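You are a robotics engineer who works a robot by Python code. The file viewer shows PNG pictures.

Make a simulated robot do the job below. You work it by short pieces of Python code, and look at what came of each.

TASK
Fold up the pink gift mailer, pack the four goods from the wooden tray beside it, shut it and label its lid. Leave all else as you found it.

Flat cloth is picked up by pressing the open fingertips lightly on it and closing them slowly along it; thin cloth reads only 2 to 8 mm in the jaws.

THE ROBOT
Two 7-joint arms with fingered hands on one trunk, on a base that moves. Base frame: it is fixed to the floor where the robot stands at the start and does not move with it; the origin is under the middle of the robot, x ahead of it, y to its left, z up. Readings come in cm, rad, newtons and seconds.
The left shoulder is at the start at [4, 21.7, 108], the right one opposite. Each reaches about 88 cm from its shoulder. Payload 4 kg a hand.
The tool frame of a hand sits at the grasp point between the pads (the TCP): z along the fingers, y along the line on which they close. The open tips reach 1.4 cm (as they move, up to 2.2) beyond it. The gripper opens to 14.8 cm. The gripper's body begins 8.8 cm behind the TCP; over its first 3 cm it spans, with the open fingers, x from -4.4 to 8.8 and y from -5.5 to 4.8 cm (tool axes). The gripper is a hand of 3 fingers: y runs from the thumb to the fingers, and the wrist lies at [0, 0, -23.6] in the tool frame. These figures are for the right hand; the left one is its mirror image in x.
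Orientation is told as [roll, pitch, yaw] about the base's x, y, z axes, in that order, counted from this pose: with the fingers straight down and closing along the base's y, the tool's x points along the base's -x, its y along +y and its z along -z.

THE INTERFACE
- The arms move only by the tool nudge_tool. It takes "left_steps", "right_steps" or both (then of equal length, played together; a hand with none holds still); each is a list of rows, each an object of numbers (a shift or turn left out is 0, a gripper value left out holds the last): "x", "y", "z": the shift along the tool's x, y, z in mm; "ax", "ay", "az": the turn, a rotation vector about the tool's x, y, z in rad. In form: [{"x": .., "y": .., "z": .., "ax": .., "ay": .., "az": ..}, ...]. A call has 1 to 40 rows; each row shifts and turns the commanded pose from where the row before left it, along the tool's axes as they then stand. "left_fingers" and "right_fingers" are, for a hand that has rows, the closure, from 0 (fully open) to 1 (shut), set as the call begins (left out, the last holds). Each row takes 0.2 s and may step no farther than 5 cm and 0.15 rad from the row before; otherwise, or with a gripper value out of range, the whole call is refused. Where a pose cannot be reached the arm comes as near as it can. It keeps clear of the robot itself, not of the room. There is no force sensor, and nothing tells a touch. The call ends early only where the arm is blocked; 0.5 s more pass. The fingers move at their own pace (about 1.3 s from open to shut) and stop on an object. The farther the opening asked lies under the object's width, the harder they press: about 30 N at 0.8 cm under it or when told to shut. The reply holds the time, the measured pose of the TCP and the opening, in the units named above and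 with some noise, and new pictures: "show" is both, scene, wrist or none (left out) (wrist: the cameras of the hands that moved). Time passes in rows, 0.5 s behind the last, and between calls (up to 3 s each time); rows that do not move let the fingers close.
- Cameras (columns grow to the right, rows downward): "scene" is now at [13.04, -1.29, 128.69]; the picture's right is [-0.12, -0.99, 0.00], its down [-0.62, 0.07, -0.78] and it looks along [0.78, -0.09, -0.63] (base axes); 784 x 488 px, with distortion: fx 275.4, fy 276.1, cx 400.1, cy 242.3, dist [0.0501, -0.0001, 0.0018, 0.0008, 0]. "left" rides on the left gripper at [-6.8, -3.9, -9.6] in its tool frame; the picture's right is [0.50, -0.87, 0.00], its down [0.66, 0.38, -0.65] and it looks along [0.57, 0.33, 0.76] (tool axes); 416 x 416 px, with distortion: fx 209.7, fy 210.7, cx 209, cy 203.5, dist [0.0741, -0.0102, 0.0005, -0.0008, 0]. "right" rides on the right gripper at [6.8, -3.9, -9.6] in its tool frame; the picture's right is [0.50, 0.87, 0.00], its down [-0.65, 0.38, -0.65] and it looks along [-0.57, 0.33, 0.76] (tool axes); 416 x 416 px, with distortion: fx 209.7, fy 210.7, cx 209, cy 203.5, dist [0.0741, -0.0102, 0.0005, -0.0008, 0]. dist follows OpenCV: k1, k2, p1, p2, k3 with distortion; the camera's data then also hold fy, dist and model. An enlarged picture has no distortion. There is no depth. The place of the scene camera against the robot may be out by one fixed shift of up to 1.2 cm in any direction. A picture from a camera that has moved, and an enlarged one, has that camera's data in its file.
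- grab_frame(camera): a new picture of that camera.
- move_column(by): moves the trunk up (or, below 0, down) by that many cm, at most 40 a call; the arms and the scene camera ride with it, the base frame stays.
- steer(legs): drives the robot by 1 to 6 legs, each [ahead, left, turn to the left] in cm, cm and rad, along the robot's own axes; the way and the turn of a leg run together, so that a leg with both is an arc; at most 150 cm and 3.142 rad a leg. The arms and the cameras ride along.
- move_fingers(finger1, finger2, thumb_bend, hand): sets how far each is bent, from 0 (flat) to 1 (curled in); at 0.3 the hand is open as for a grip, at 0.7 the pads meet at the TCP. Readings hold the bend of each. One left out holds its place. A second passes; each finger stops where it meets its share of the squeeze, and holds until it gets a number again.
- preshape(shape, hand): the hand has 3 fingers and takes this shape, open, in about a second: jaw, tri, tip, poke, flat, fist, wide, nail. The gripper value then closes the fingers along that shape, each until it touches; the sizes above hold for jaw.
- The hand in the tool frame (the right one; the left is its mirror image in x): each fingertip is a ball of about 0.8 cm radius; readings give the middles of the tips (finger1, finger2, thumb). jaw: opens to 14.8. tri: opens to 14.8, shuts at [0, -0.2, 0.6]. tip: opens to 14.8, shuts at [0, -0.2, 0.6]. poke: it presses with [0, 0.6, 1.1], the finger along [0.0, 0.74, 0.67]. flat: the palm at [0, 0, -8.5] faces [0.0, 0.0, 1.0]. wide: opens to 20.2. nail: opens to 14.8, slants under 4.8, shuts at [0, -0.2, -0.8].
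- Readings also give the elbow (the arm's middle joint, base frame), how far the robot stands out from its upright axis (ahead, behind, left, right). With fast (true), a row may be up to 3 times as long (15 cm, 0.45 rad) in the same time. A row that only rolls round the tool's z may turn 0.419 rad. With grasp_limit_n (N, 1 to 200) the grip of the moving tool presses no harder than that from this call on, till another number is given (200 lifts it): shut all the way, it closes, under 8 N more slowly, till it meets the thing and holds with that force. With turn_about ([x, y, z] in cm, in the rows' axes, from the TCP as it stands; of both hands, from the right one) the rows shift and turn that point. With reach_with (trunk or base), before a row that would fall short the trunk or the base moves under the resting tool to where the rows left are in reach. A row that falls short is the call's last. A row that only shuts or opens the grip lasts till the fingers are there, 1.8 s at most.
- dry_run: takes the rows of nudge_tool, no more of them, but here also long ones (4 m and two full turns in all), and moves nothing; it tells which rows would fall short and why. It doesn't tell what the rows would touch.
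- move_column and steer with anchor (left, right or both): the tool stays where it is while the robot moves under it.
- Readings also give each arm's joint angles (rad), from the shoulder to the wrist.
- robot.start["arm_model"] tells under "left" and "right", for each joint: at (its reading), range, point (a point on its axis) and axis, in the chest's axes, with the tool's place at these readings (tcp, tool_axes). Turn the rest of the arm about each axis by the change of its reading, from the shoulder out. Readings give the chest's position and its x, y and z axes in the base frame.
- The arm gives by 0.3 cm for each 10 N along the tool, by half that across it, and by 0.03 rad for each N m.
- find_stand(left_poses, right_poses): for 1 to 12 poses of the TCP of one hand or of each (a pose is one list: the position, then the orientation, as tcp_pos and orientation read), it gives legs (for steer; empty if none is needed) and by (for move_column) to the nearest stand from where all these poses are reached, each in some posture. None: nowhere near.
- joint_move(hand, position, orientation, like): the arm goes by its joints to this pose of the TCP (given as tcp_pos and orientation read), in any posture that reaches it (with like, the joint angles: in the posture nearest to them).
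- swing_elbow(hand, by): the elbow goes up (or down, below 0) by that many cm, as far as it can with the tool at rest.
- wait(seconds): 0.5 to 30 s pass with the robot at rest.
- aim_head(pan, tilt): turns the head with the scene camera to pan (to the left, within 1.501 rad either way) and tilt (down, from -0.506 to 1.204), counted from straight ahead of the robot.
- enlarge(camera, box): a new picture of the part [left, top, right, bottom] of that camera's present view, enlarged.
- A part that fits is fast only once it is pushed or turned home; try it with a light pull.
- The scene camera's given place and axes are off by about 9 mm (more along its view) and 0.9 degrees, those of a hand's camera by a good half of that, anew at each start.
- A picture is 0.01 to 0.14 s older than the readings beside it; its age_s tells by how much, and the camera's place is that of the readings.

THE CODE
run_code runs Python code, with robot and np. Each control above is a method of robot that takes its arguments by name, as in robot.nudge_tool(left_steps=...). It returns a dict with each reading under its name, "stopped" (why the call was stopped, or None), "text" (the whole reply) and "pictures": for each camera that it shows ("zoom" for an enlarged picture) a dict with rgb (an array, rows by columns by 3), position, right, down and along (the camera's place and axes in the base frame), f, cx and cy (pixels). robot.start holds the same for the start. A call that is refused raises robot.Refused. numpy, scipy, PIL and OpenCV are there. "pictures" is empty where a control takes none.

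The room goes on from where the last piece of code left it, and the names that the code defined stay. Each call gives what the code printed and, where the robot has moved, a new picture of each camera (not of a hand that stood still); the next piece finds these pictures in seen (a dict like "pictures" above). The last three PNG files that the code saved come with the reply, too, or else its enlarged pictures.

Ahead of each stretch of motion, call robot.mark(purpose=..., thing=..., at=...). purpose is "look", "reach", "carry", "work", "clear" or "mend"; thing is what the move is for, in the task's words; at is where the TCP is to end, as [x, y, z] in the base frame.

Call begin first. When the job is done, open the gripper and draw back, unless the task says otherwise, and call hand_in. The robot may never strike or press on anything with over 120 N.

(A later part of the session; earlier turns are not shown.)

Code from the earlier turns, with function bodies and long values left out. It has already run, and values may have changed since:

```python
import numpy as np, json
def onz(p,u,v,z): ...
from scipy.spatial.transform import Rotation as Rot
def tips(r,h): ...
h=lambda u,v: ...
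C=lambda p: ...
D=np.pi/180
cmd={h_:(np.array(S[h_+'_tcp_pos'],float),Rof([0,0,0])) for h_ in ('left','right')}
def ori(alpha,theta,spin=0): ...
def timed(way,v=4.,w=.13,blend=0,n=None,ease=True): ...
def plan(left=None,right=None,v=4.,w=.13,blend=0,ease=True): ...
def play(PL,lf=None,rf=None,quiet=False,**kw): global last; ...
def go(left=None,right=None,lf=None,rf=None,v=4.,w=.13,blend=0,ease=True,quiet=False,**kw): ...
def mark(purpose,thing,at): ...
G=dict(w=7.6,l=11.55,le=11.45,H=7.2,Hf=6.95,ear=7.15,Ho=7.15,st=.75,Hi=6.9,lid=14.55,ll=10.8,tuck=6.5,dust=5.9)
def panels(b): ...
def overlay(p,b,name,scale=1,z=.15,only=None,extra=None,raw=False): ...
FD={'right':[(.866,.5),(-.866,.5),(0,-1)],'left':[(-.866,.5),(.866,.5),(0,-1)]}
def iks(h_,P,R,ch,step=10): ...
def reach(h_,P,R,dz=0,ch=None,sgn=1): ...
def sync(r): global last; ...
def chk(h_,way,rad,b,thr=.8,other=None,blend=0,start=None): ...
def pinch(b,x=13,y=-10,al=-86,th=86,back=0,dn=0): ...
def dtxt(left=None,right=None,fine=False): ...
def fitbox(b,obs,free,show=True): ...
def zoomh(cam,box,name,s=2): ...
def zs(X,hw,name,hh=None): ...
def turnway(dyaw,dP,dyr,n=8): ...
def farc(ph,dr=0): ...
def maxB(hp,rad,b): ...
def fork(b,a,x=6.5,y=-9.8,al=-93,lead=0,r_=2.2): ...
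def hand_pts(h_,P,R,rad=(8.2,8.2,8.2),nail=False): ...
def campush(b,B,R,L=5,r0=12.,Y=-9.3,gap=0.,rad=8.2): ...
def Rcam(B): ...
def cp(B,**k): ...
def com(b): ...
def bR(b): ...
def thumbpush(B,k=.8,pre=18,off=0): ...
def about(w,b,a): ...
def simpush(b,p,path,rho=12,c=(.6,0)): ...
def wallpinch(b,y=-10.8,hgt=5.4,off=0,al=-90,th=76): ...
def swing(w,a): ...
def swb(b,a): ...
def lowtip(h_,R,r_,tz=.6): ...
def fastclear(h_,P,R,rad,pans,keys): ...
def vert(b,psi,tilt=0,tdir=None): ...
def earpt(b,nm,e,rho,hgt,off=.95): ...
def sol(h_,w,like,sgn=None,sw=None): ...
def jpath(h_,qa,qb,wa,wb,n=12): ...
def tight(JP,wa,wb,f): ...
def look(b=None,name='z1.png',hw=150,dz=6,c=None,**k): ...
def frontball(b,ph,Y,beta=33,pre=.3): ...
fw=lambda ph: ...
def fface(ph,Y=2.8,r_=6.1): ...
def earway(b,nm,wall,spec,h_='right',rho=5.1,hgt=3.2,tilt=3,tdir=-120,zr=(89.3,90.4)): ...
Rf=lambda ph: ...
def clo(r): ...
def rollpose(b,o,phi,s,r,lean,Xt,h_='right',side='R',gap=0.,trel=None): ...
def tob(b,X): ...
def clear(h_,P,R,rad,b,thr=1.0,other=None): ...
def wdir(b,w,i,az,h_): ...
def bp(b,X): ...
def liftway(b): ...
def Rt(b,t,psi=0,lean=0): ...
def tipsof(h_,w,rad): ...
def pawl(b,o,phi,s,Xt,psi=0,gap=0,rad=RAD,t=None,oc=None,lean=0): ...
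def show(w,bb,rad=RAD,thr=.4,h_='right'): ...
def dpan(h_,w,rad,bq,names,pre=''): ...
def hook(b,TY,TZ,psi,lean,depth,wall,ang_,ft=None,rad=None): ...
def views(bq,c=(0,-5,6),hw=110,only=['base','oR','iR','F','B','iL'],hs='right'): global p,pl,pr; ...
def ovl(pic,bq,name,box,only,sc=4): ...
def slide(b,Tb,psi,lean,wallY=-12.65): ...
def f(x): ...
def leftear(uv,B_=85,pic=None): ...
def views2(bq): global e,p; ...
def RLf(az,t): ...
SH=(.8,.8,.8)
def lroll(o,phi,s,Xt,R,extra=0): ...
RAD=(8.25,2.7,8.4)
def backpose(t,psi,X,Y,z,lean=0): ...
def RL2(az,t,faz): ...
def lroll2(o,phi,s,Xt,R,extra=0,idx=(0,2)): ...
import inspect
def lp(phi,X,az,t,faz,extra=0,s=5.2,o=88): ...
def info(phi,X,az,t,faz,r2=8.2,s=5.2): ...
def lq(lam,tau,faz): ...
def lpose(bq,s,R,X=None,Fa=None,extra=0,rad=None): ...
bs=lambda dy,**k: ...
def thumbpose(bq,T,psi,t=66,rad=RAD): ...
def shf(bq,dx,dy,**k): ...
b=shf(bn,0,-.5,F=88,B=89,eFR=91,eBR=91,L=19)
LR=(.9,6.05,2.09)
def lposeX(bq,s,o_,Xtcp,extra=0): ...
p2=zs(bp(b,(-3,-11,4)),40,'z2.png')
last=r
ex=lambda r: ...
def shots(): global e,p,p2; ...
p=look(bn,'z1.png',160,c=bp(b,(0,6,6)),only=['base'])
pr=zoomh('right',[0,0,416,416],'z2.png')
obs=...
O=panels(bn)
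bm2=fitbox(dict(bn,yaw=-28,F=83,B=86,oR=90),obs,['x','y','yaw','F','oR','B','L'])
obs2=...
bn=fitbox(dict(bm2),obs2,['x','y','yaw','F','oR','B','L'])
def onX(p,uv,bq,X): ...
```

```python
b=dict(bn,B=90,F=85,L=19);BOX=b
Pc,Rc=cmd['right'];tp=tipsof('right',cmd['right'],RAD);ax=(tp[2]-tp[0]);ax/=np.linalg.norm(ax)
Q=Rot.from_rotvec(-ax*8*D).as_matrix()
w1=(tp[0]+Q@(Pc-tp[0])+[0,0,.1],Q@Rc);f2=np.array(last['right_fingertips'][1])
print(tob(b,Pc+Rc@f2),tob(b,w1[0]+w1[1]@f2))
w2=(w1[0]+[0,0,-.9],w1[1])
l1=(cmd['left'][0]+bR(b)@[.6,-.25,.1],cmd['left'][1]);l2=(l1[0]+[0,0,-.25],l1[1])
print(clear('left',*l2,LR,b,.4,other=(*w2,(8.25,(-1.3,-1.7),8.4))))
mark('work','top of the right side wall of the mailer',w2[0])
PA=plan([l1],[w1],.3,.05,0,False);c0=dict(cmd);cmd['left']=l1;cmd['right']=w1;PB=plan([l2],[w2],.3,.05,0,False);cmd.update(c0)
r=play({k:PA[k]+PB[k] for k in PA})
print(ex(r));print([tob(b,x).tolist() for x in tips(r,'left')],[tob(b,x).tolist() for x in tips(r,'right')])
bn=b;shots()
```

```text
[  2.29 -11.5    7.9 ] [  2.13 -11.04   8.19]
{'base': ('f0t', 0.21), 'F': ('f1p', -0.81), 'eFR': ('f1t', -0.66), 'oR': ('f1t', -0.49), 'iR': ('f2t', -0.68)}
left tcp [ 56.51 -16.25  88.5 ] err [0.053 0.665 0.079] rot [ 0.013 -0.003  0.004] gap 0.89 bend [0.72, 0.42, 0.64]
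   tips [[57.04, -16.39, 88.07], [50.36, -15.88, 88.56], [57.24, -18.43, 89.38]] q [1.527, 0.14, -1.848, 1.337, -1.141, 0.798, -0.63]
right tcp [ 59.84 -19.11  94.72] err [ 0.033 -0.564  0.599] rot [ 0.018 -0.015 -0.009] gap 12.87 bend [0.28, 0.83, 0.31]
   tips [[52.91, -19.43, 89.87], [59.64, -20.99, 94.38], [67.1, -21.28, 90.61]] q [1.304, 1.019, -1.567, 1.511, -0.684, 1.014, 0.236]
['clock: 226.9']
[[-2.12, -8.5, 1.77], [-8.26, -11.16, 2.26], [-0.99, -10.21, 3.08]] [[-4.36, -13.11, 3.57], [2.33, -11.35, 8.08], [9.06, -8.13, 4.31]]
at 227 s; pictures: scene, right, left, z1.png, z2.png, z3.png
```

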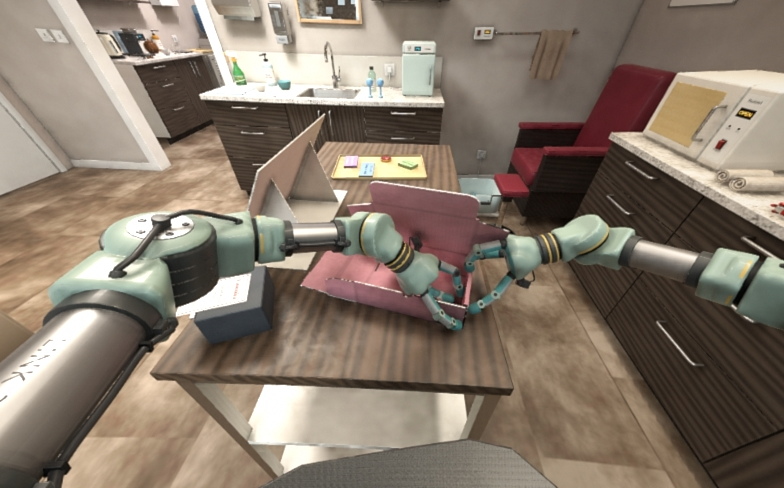

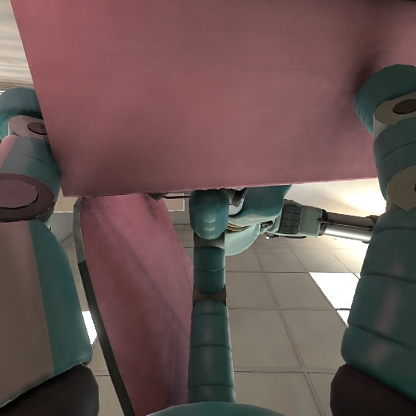

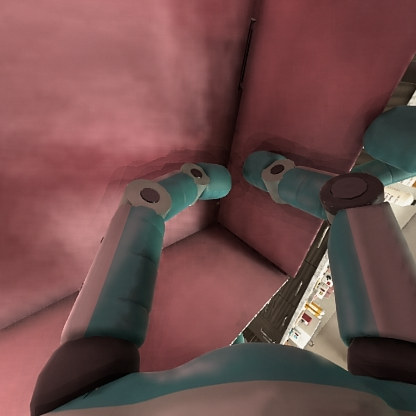

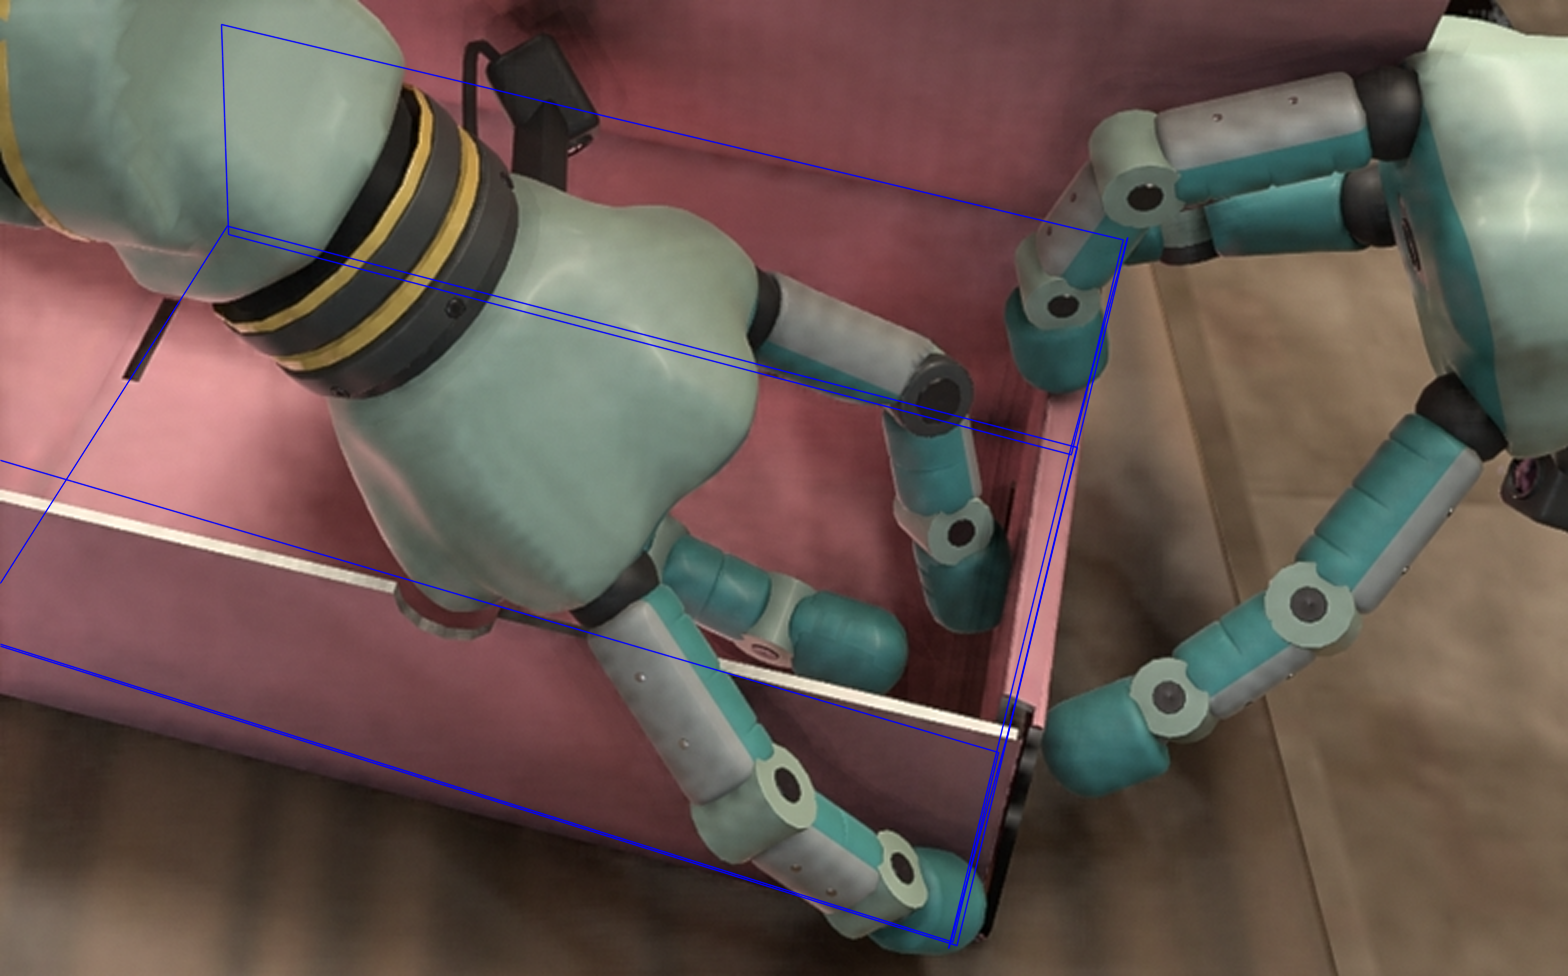

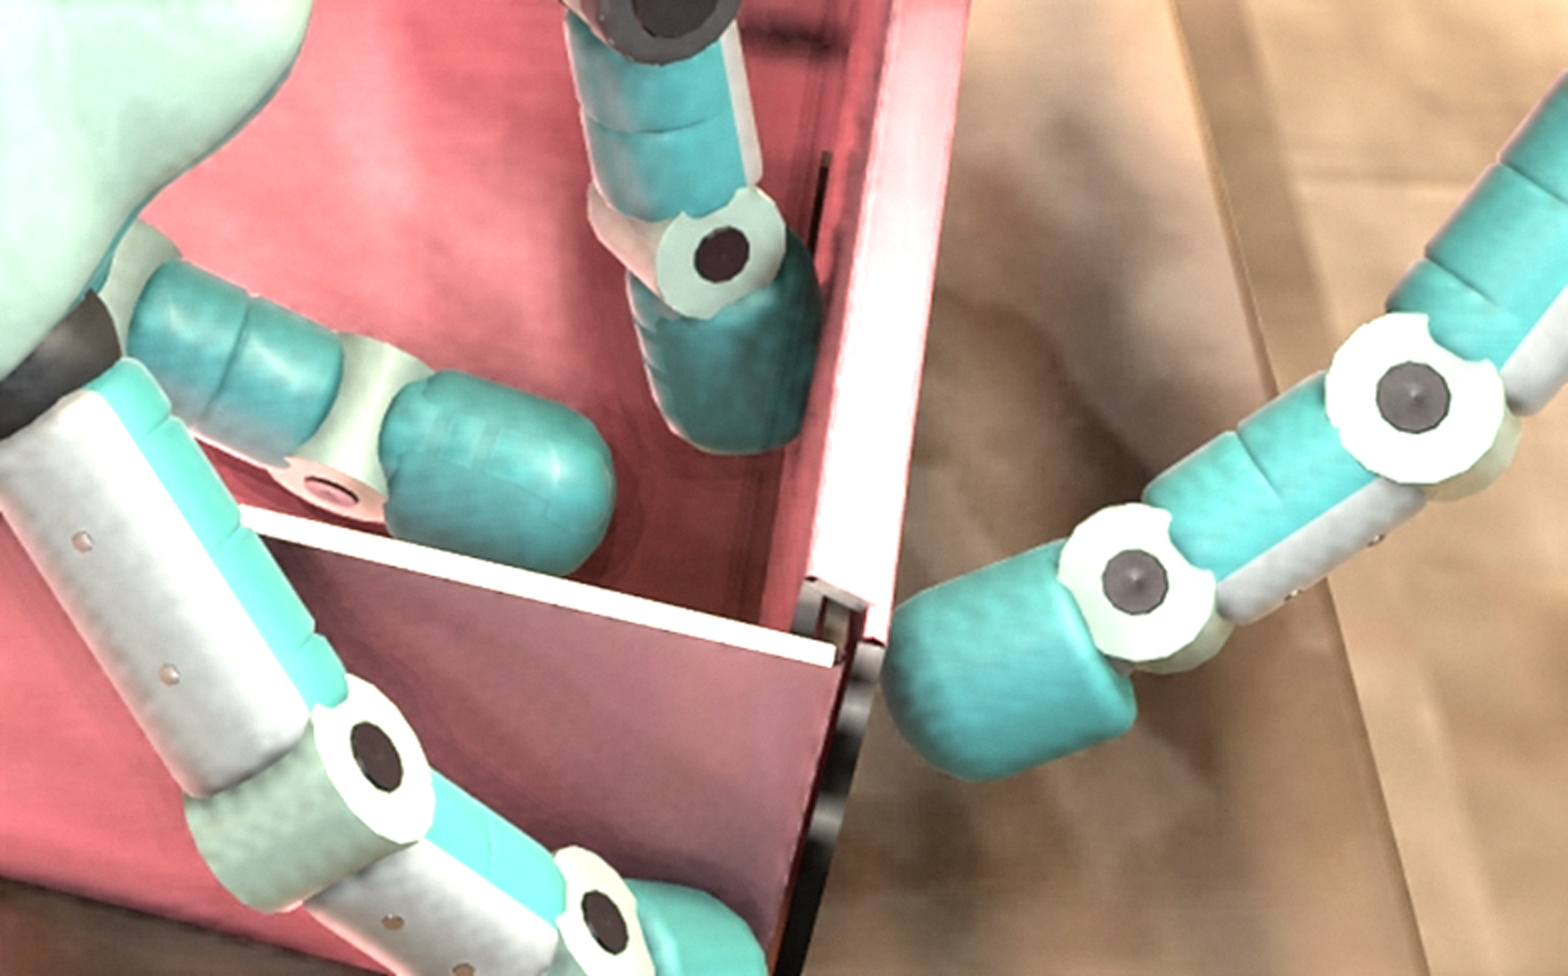

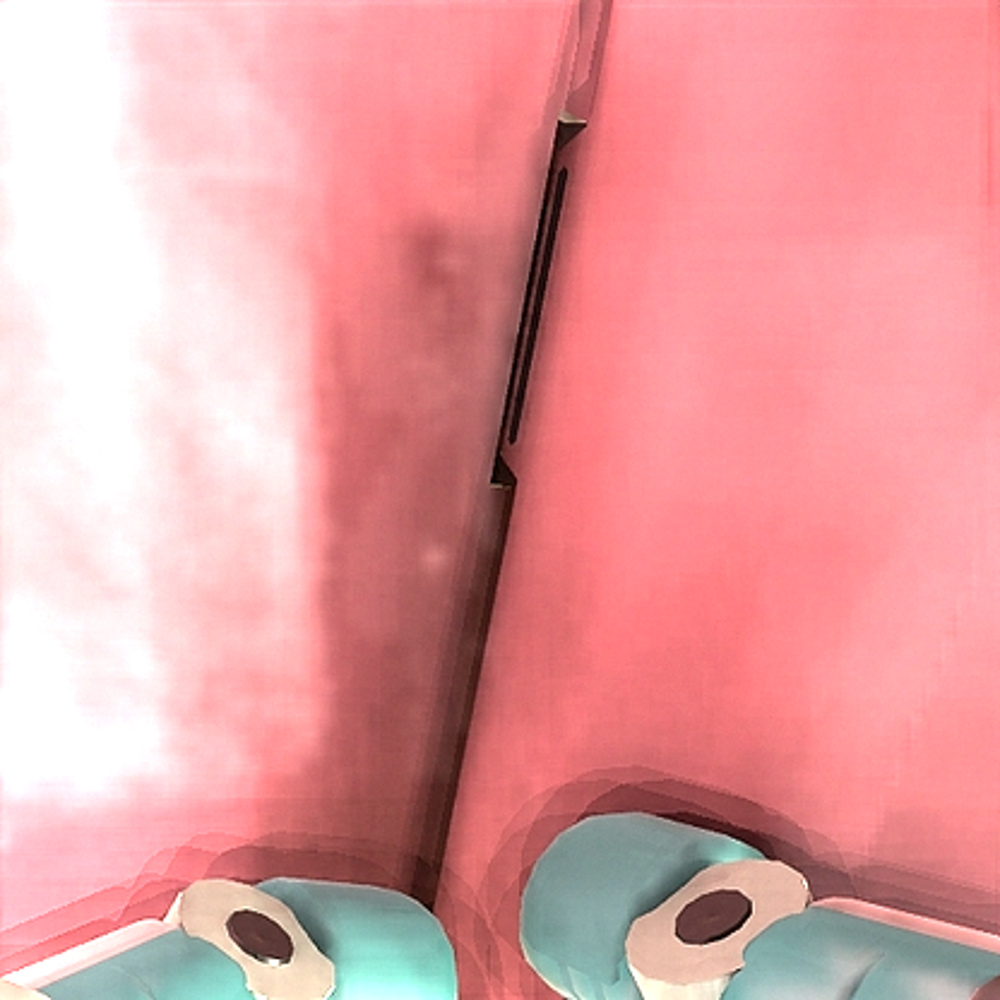

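```python
w=(cmd['right'][0]+[0,0,-.75],cmd['right'][1])
mark('work','top of the right side wall of the mailer',w[0])
r=go(right=[w],v=.3)
print(ex(r),[k for k in r.keys()]);print([tob(b,x).tolist() for x in tips(r,'left')],[tob(b,x).tolist() for x in tips(r,'right')],np.array(r['left_tcp_pos'])-cmd['left'][0])
shots()
```

```text
right tcp [ 59.79 -18.92  94.46] err [-0.017 -0.374  1.089] rot [ 0.007 -0.012  0.001] gap 13.29 bend [0.3, 0.82, 0.31]
   tips [[52.4, -18.65, 90.74], [59.58, -20.59, 94.06], [67.06, -21.06, 90.36]] q [1.309, 1.011, -1.574, 1.501, -0.698, 1.028, 0.237]
['clock: 228.4'] ['stopped', 'text', 'clock', 'left_tcp_pos', 'left_orientation', 'left_finger_gap', 'left_shape', 'left_bend', 'left_fingertips', 'left_joint angles', 'left_elbow', 'right_tcp_pos', 'right_orientation', 'right_finger_gap', 'right_shape', 'right_bend', 'right_fingertips', 'right_joint angles', 'right_elbow', "right joints allow a turn about the tool's z of", 'trunk travel left (down, up)', 'robot x, y, heading', 'stands out', 'chest position', 'chest axes', 'head pan, tilt', 'pictures']
[[-2.28, -8.54, 1.75], [-8.37, -10.86, 1.78], [-1.35, -10.05, 3.05]] [[-5.17, -12.66, 4.44], [2.09, -11.03, 7.76], [8.93, -7.96, 4.06]] [-0.117  0.705  0.059]
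at 228 s; pictures: scene, right, z1.png, z2.png, z3.png
```

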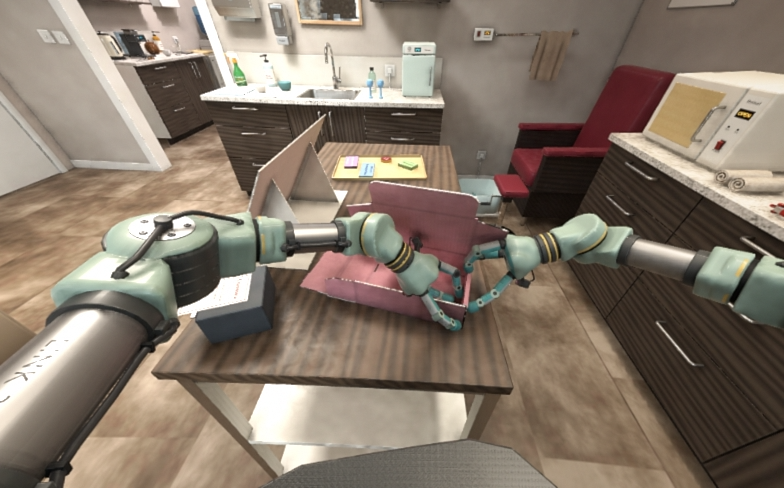

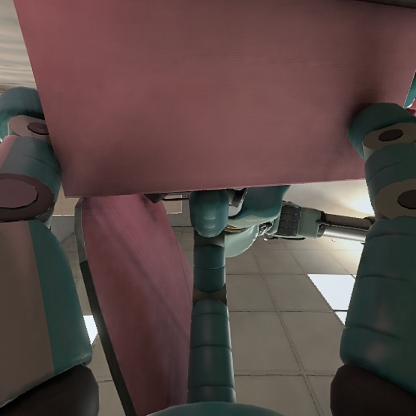

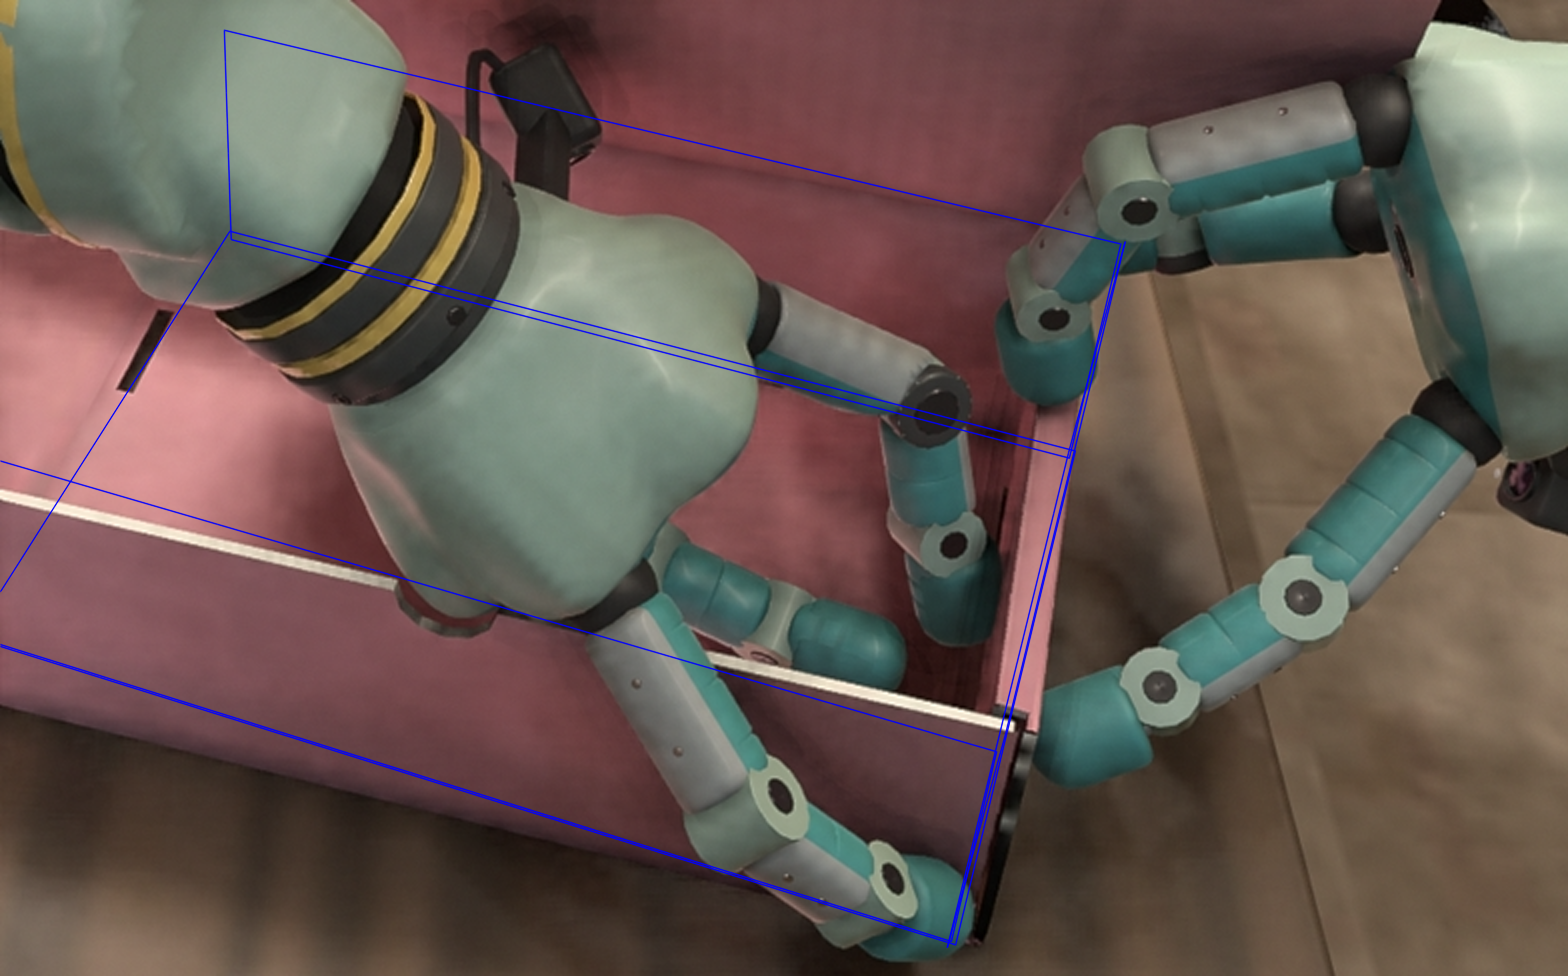

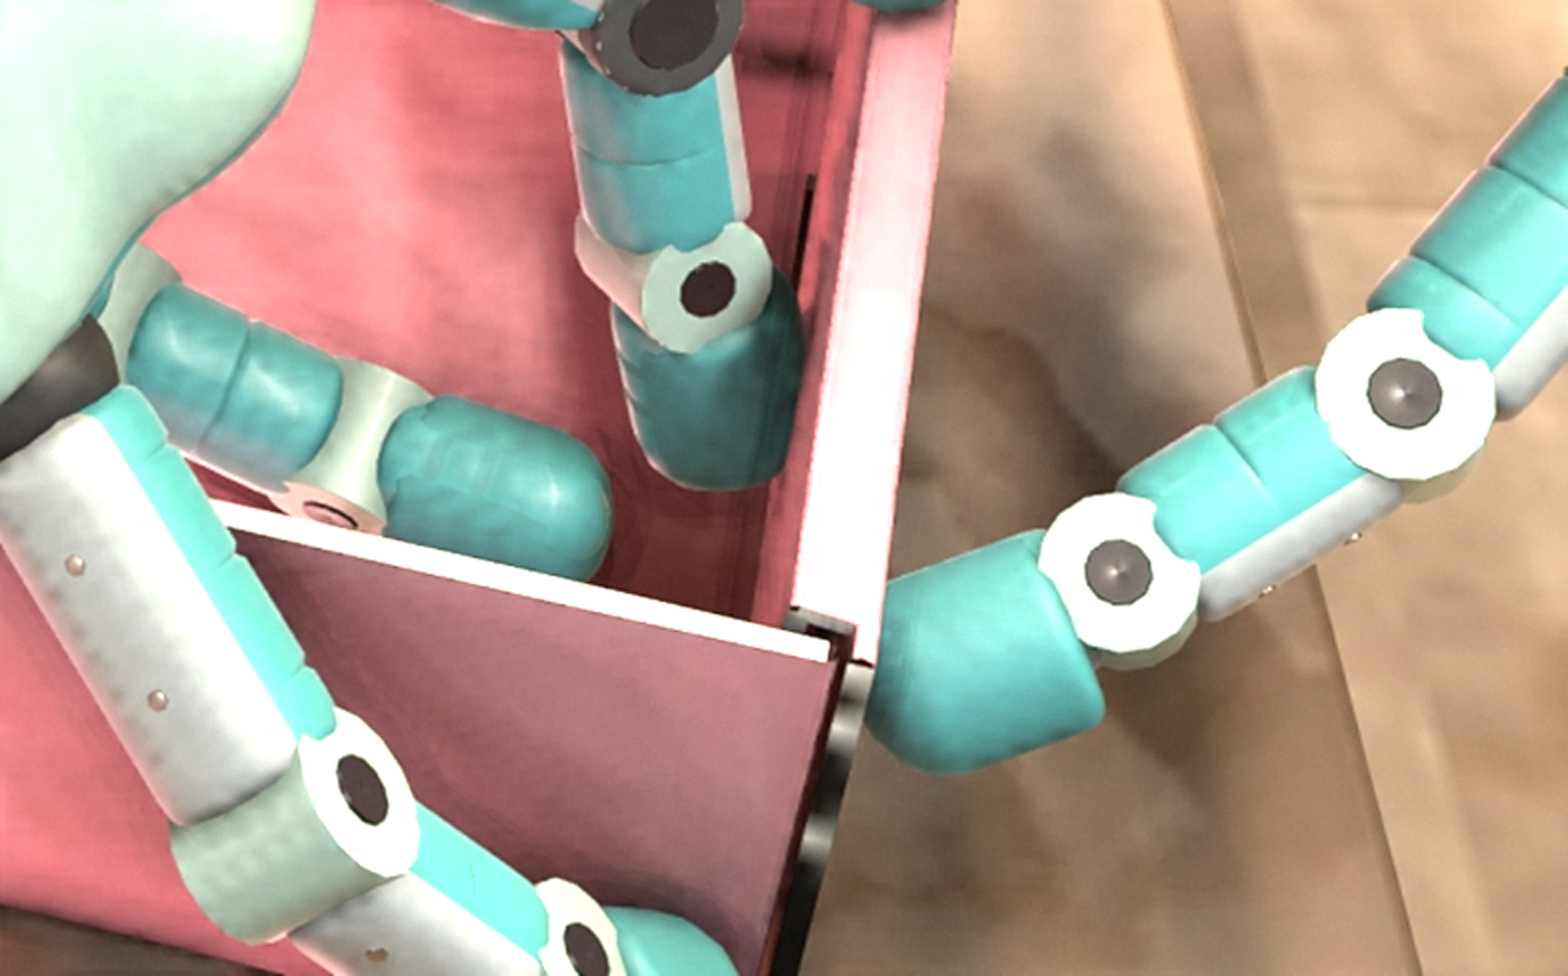

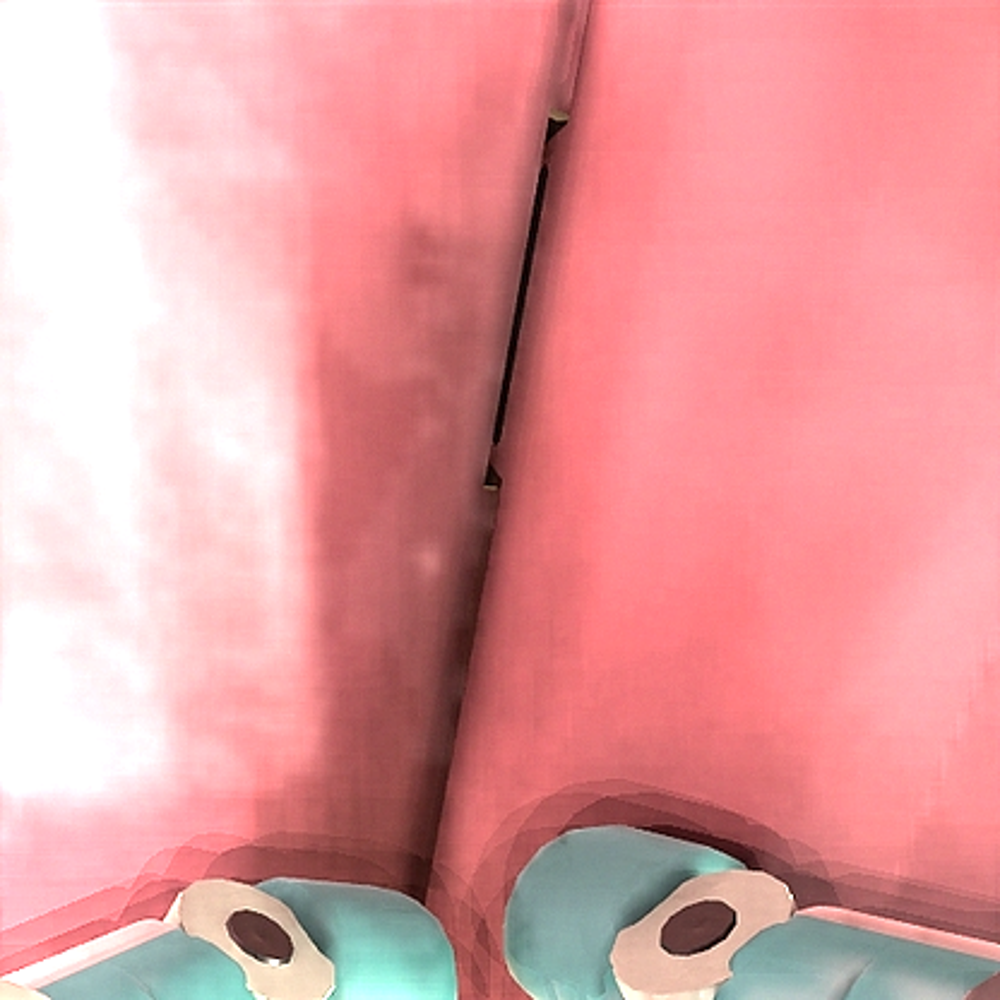

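```python
w=(cmd['right'][0]+[0,0,2.0]+bR(b)@[.1,-.3,0],cmd['right'][1]);l1=(cmd['left'][0]+bR(b)@[-.4,1.5,.4],cmd['left'][1])
mark('clear','right side wall of the mailer',w[0])
PA=plan([cmd['left']],[w],.6,.05,0,False) if False else None
PR=timed([cmd['right'],w],.6,.05,ease=False);PLf=timed([cmd['left'],l1],.6,.05,ease=False)
r=play({'right':PR+[w]*len(PLf),'left':[cmd['left']]*len(PR)+PLf})
print(ex(r));print([tob(b,x).tolist() for x in tips(r,'left')],[tob(b,x).tolist() for x in tips(r,'right')])
shots()
```

```text
right tcp [ 59.53 -18.76  95.38] err [-0.226  0.098  0.009] rot [ 0.005 -0.005  0.002] gap 13.12 bend [0.3, 0.83, 0.31]
   tips [[52.26, -18.73, 91.38], [59.34, -20.54, 94.9], [66.77, -20.91, 91.23]] q [1.332, 1.023, -1.578, 1.534, -0.709, 1.018, 0.278]
left tcp [ 56.8  -15.2   89.02] err [-0.003  0.201  0.199] rot [ 0.012 -0.005 -0.003] gap 0.25 bend [0.72, 0.41, 0.64]
   tips [[57.33, -15.34, 88.59], [50.5, -14.9, 88.77], [57.33, -16.85, 89.77]] q [1.534, 0.164, -1.843, 1.351, -1.138, 0.815, -0.651]
['clock: 230.3']
[[-2.35, -7.43, 2.29], [-8.6, -10.23, 2.47], [-1.64, -8.76, 3.47]] [[-5.26, -12.8, 5.08], [1.85, -11.09, 8.6], [8.6, -7.95, 4.93]]
at 230 s; pictures: scene, right, left, z1.png, z2.png, z3.png
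```

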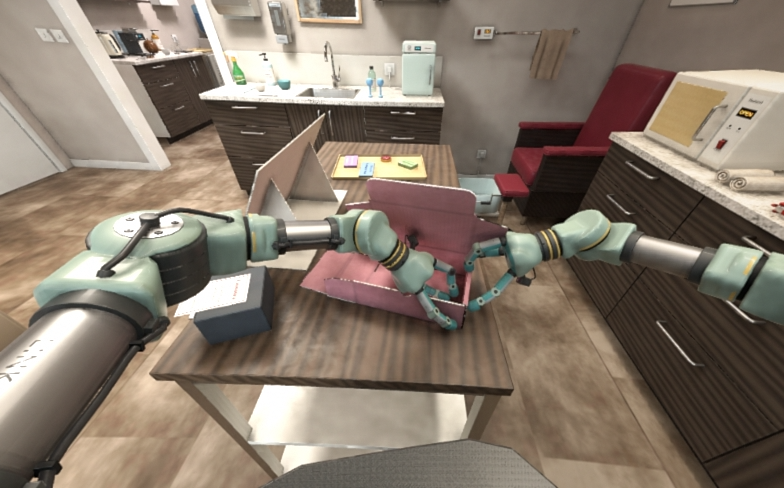

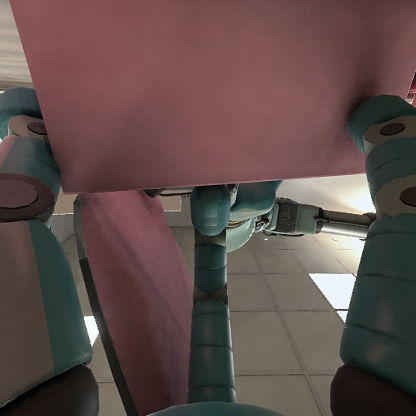

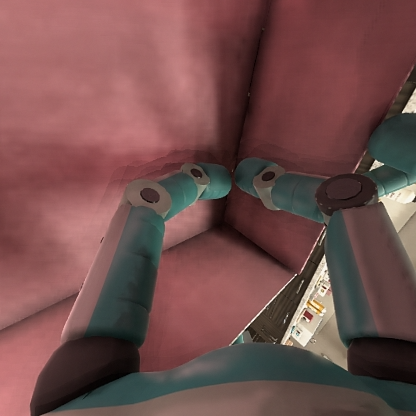

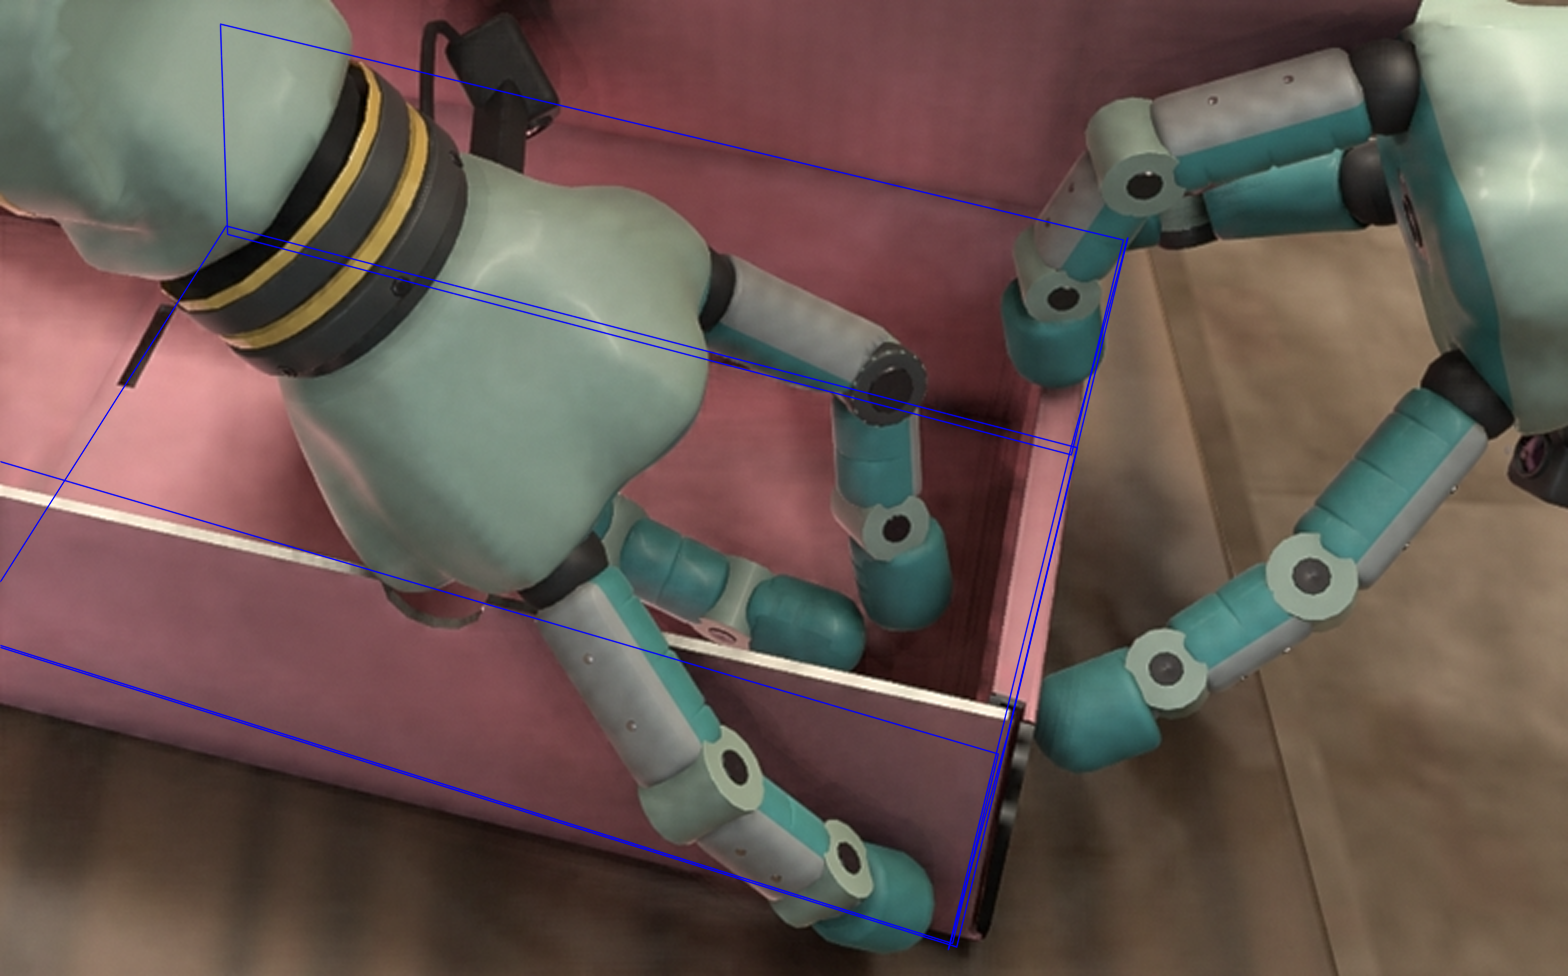

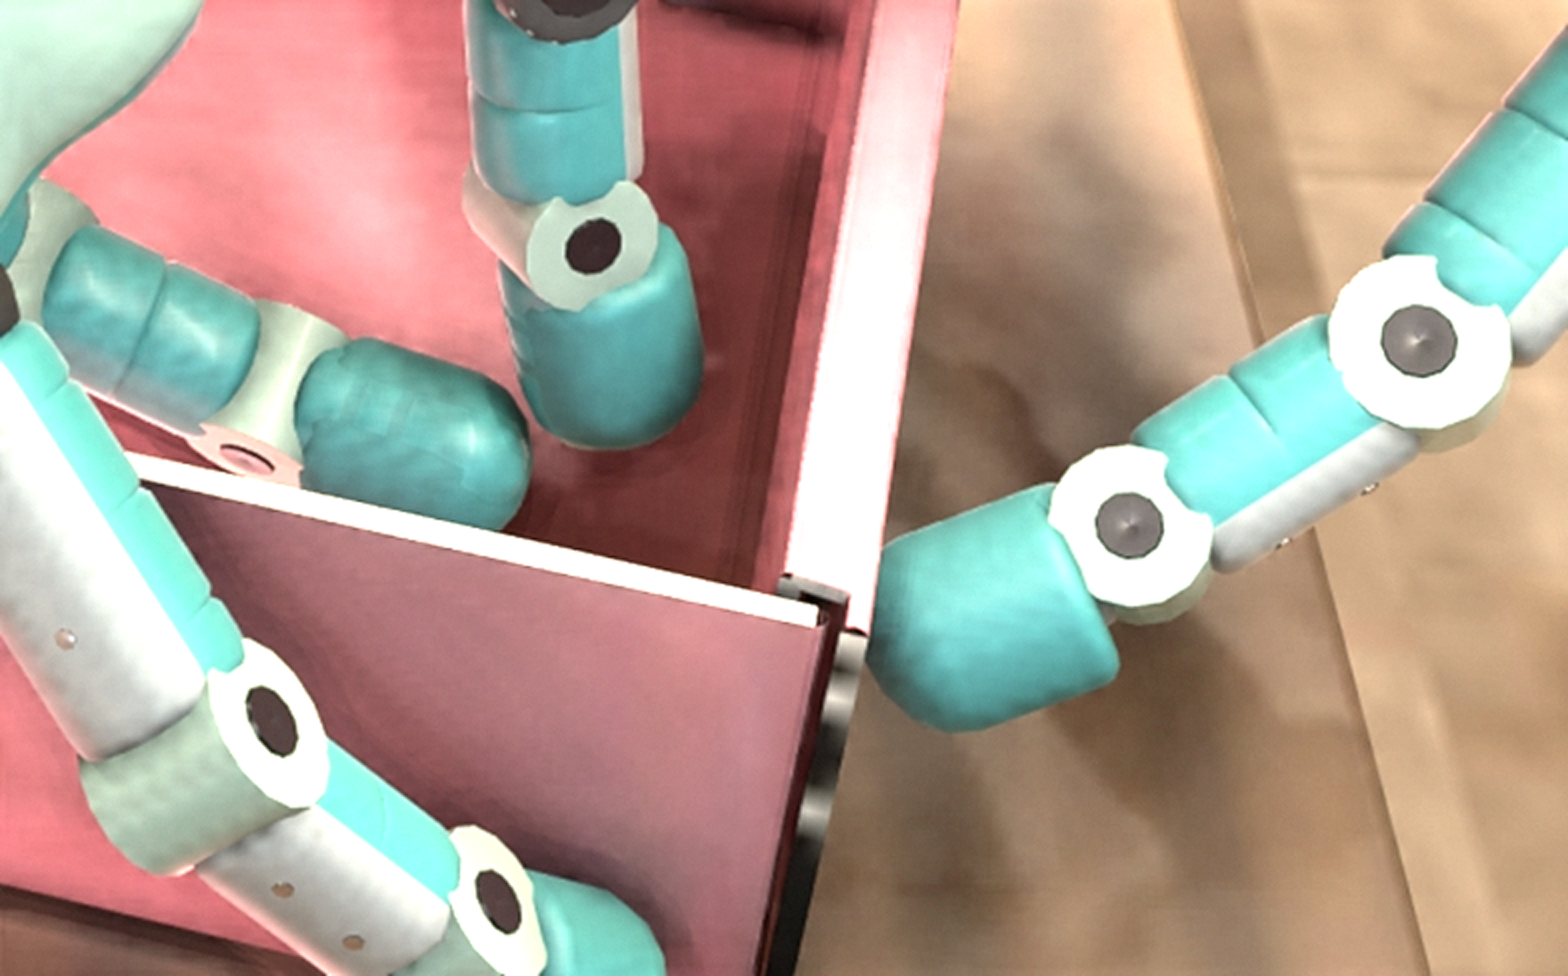

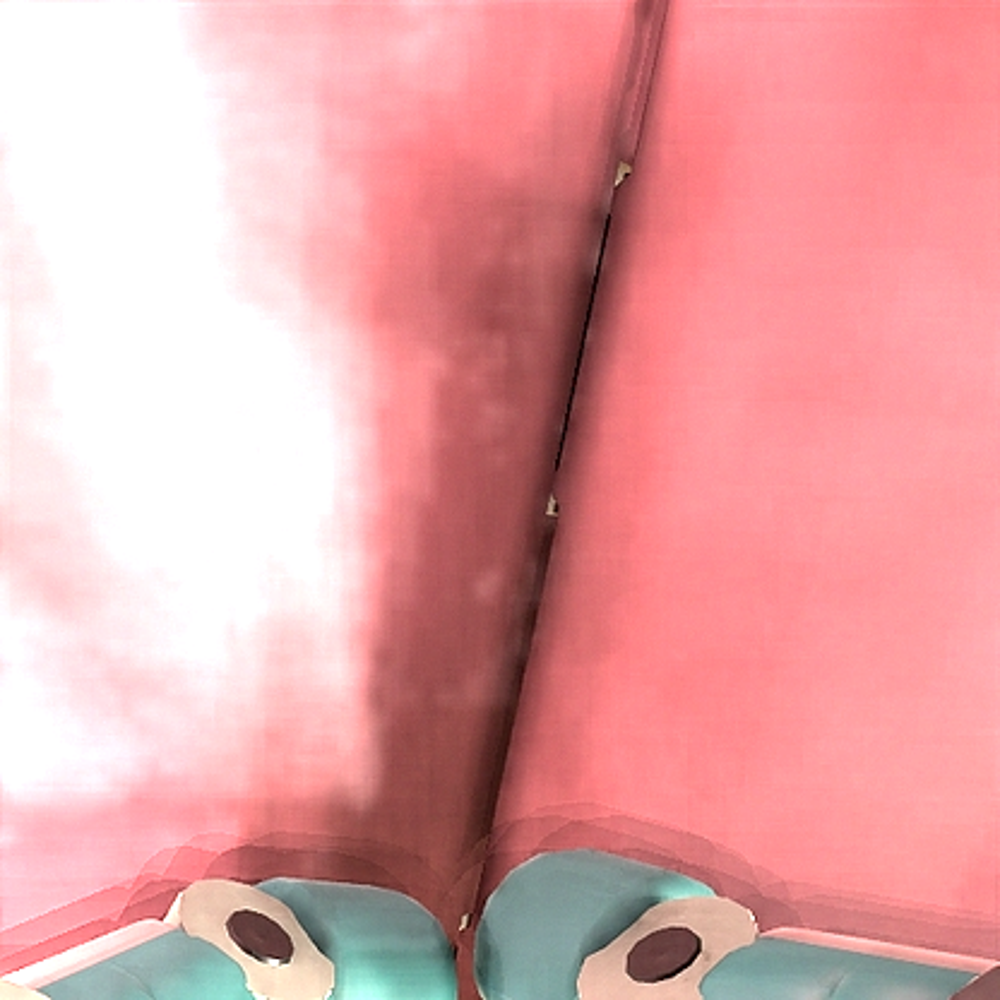

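```python
obs=[(p,'F',G['Hf'],G['le'],h(1010,714),0),(p,'F',0,G['le'],h(978,938),-.15),(p,'oR',G['Ho'],-7.7,h(1034,722),-.15)]
pw=look(b,'z1.png',160,c=bp(b,(0,6,6)),only=['base'])
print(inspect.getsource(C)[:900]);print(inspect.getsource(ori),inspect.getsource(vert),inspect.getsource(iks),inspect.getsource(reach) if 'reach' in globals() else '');print(FD,SH)
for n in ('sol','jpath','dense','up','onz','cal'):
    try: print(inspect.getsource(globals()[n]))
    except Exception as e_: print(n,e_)
```

```text
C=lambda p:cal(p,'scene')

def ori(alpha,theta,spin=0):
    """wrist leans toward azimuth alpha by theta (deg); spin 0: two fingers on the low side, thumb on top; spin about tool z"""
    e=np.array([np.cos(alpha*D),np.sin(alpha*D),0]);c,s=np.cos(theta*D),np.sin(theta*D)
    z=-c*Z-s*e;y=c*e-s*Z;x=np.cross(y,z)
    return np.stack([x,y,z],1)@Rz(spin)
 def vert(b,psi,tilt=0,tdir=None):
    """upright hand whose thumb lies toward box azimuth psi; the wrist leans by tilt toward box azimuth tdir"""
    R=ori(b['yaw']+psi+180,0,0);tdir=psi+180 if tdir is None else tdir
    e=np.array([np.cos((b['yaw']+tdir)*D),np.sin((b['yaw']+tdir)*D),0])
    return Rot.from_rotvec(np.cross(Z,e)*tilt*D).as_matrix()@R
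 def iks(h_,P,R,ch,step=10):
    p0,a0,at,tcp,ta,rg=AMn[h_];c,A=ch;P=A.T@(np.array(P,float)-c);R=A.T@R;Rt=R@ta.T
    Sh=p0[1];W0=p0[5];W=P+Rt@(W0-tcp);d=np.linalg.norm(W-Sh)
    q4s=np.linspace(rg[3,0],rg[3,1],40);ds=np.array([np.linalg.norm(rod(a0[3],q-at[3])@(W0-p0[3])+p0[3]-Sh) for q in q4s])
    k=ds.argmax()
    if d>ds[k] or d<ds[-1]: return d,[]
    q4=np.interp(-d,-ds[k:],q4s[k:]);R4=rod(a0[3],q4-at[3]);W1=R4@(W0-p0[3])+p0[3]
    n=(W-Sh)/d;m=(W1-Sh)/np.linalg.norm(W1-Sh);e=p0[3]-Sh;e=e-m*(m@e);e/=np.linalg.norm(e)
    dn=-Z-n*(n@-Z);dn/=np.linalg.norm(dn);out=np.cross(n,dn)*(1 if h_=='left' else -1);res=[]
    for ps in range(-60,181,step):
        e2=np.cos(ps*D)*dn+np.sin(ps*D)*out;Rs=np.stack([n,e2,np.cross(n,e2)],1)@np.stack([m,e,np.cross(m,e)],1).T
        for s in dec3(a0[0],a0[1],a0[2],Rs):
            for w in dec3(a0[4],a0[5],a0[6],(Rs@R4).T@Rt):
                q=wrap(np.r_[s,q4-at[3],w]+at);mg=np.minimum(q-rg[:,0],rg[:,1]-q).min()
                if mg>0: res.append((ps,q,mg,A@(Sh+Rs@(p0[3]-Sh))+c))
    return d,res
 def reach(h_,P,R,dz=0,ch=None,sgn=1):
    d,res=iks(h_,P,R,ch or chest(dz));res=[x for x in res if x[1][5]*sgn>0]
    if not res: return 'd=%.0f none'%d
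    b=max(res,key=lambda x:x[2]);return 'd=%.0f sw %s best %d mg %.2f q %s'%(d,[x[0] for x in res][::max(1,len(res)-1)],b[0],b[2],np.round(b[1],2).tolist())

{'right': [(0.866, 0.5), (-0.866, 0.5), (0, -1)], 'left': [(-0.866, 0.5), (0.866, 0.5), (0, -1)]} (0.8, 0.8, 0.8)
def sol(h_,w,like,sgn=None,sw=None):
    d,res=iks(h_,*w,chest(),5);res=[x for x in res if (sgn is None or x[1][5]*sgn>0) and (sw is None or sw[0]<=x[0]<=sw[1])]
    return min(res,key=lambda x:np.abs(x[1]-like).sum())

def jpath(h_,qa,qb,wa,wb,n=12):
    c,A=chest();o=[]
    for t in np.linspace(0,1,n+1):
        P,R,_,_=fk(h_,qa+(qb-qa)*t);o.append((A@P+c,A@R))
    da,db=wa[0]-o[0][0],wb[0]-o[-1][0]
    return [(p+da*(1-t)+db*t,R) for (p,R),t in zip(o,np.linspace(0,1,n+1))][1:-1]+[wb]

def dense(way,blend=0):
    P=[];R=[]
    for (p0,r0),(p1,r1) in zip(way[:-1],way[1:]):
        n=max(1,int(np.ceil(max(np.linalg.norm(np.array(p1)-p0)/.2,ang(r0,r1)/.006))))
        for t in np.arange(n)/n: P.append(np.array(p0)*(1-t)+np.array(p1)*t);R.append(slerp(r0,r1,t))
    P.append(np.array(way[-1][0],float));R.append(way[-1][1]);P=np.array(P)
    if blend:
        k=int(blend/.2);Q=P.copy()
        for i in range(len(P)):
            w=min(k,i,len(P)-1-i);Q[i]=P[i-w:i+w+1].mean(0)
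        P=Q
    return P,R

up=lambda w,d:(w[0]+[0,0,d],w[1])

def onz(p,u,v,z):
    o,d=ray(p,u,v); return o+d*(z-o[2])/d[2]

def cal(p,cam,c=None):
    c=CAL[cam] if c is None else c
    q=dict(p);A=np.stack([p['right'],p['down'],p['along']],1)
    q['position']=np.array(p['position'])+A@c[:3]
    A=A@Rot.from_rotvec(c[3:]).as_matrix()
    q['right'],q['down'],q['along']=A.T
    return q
at 230 s; pictures: z1.png
```

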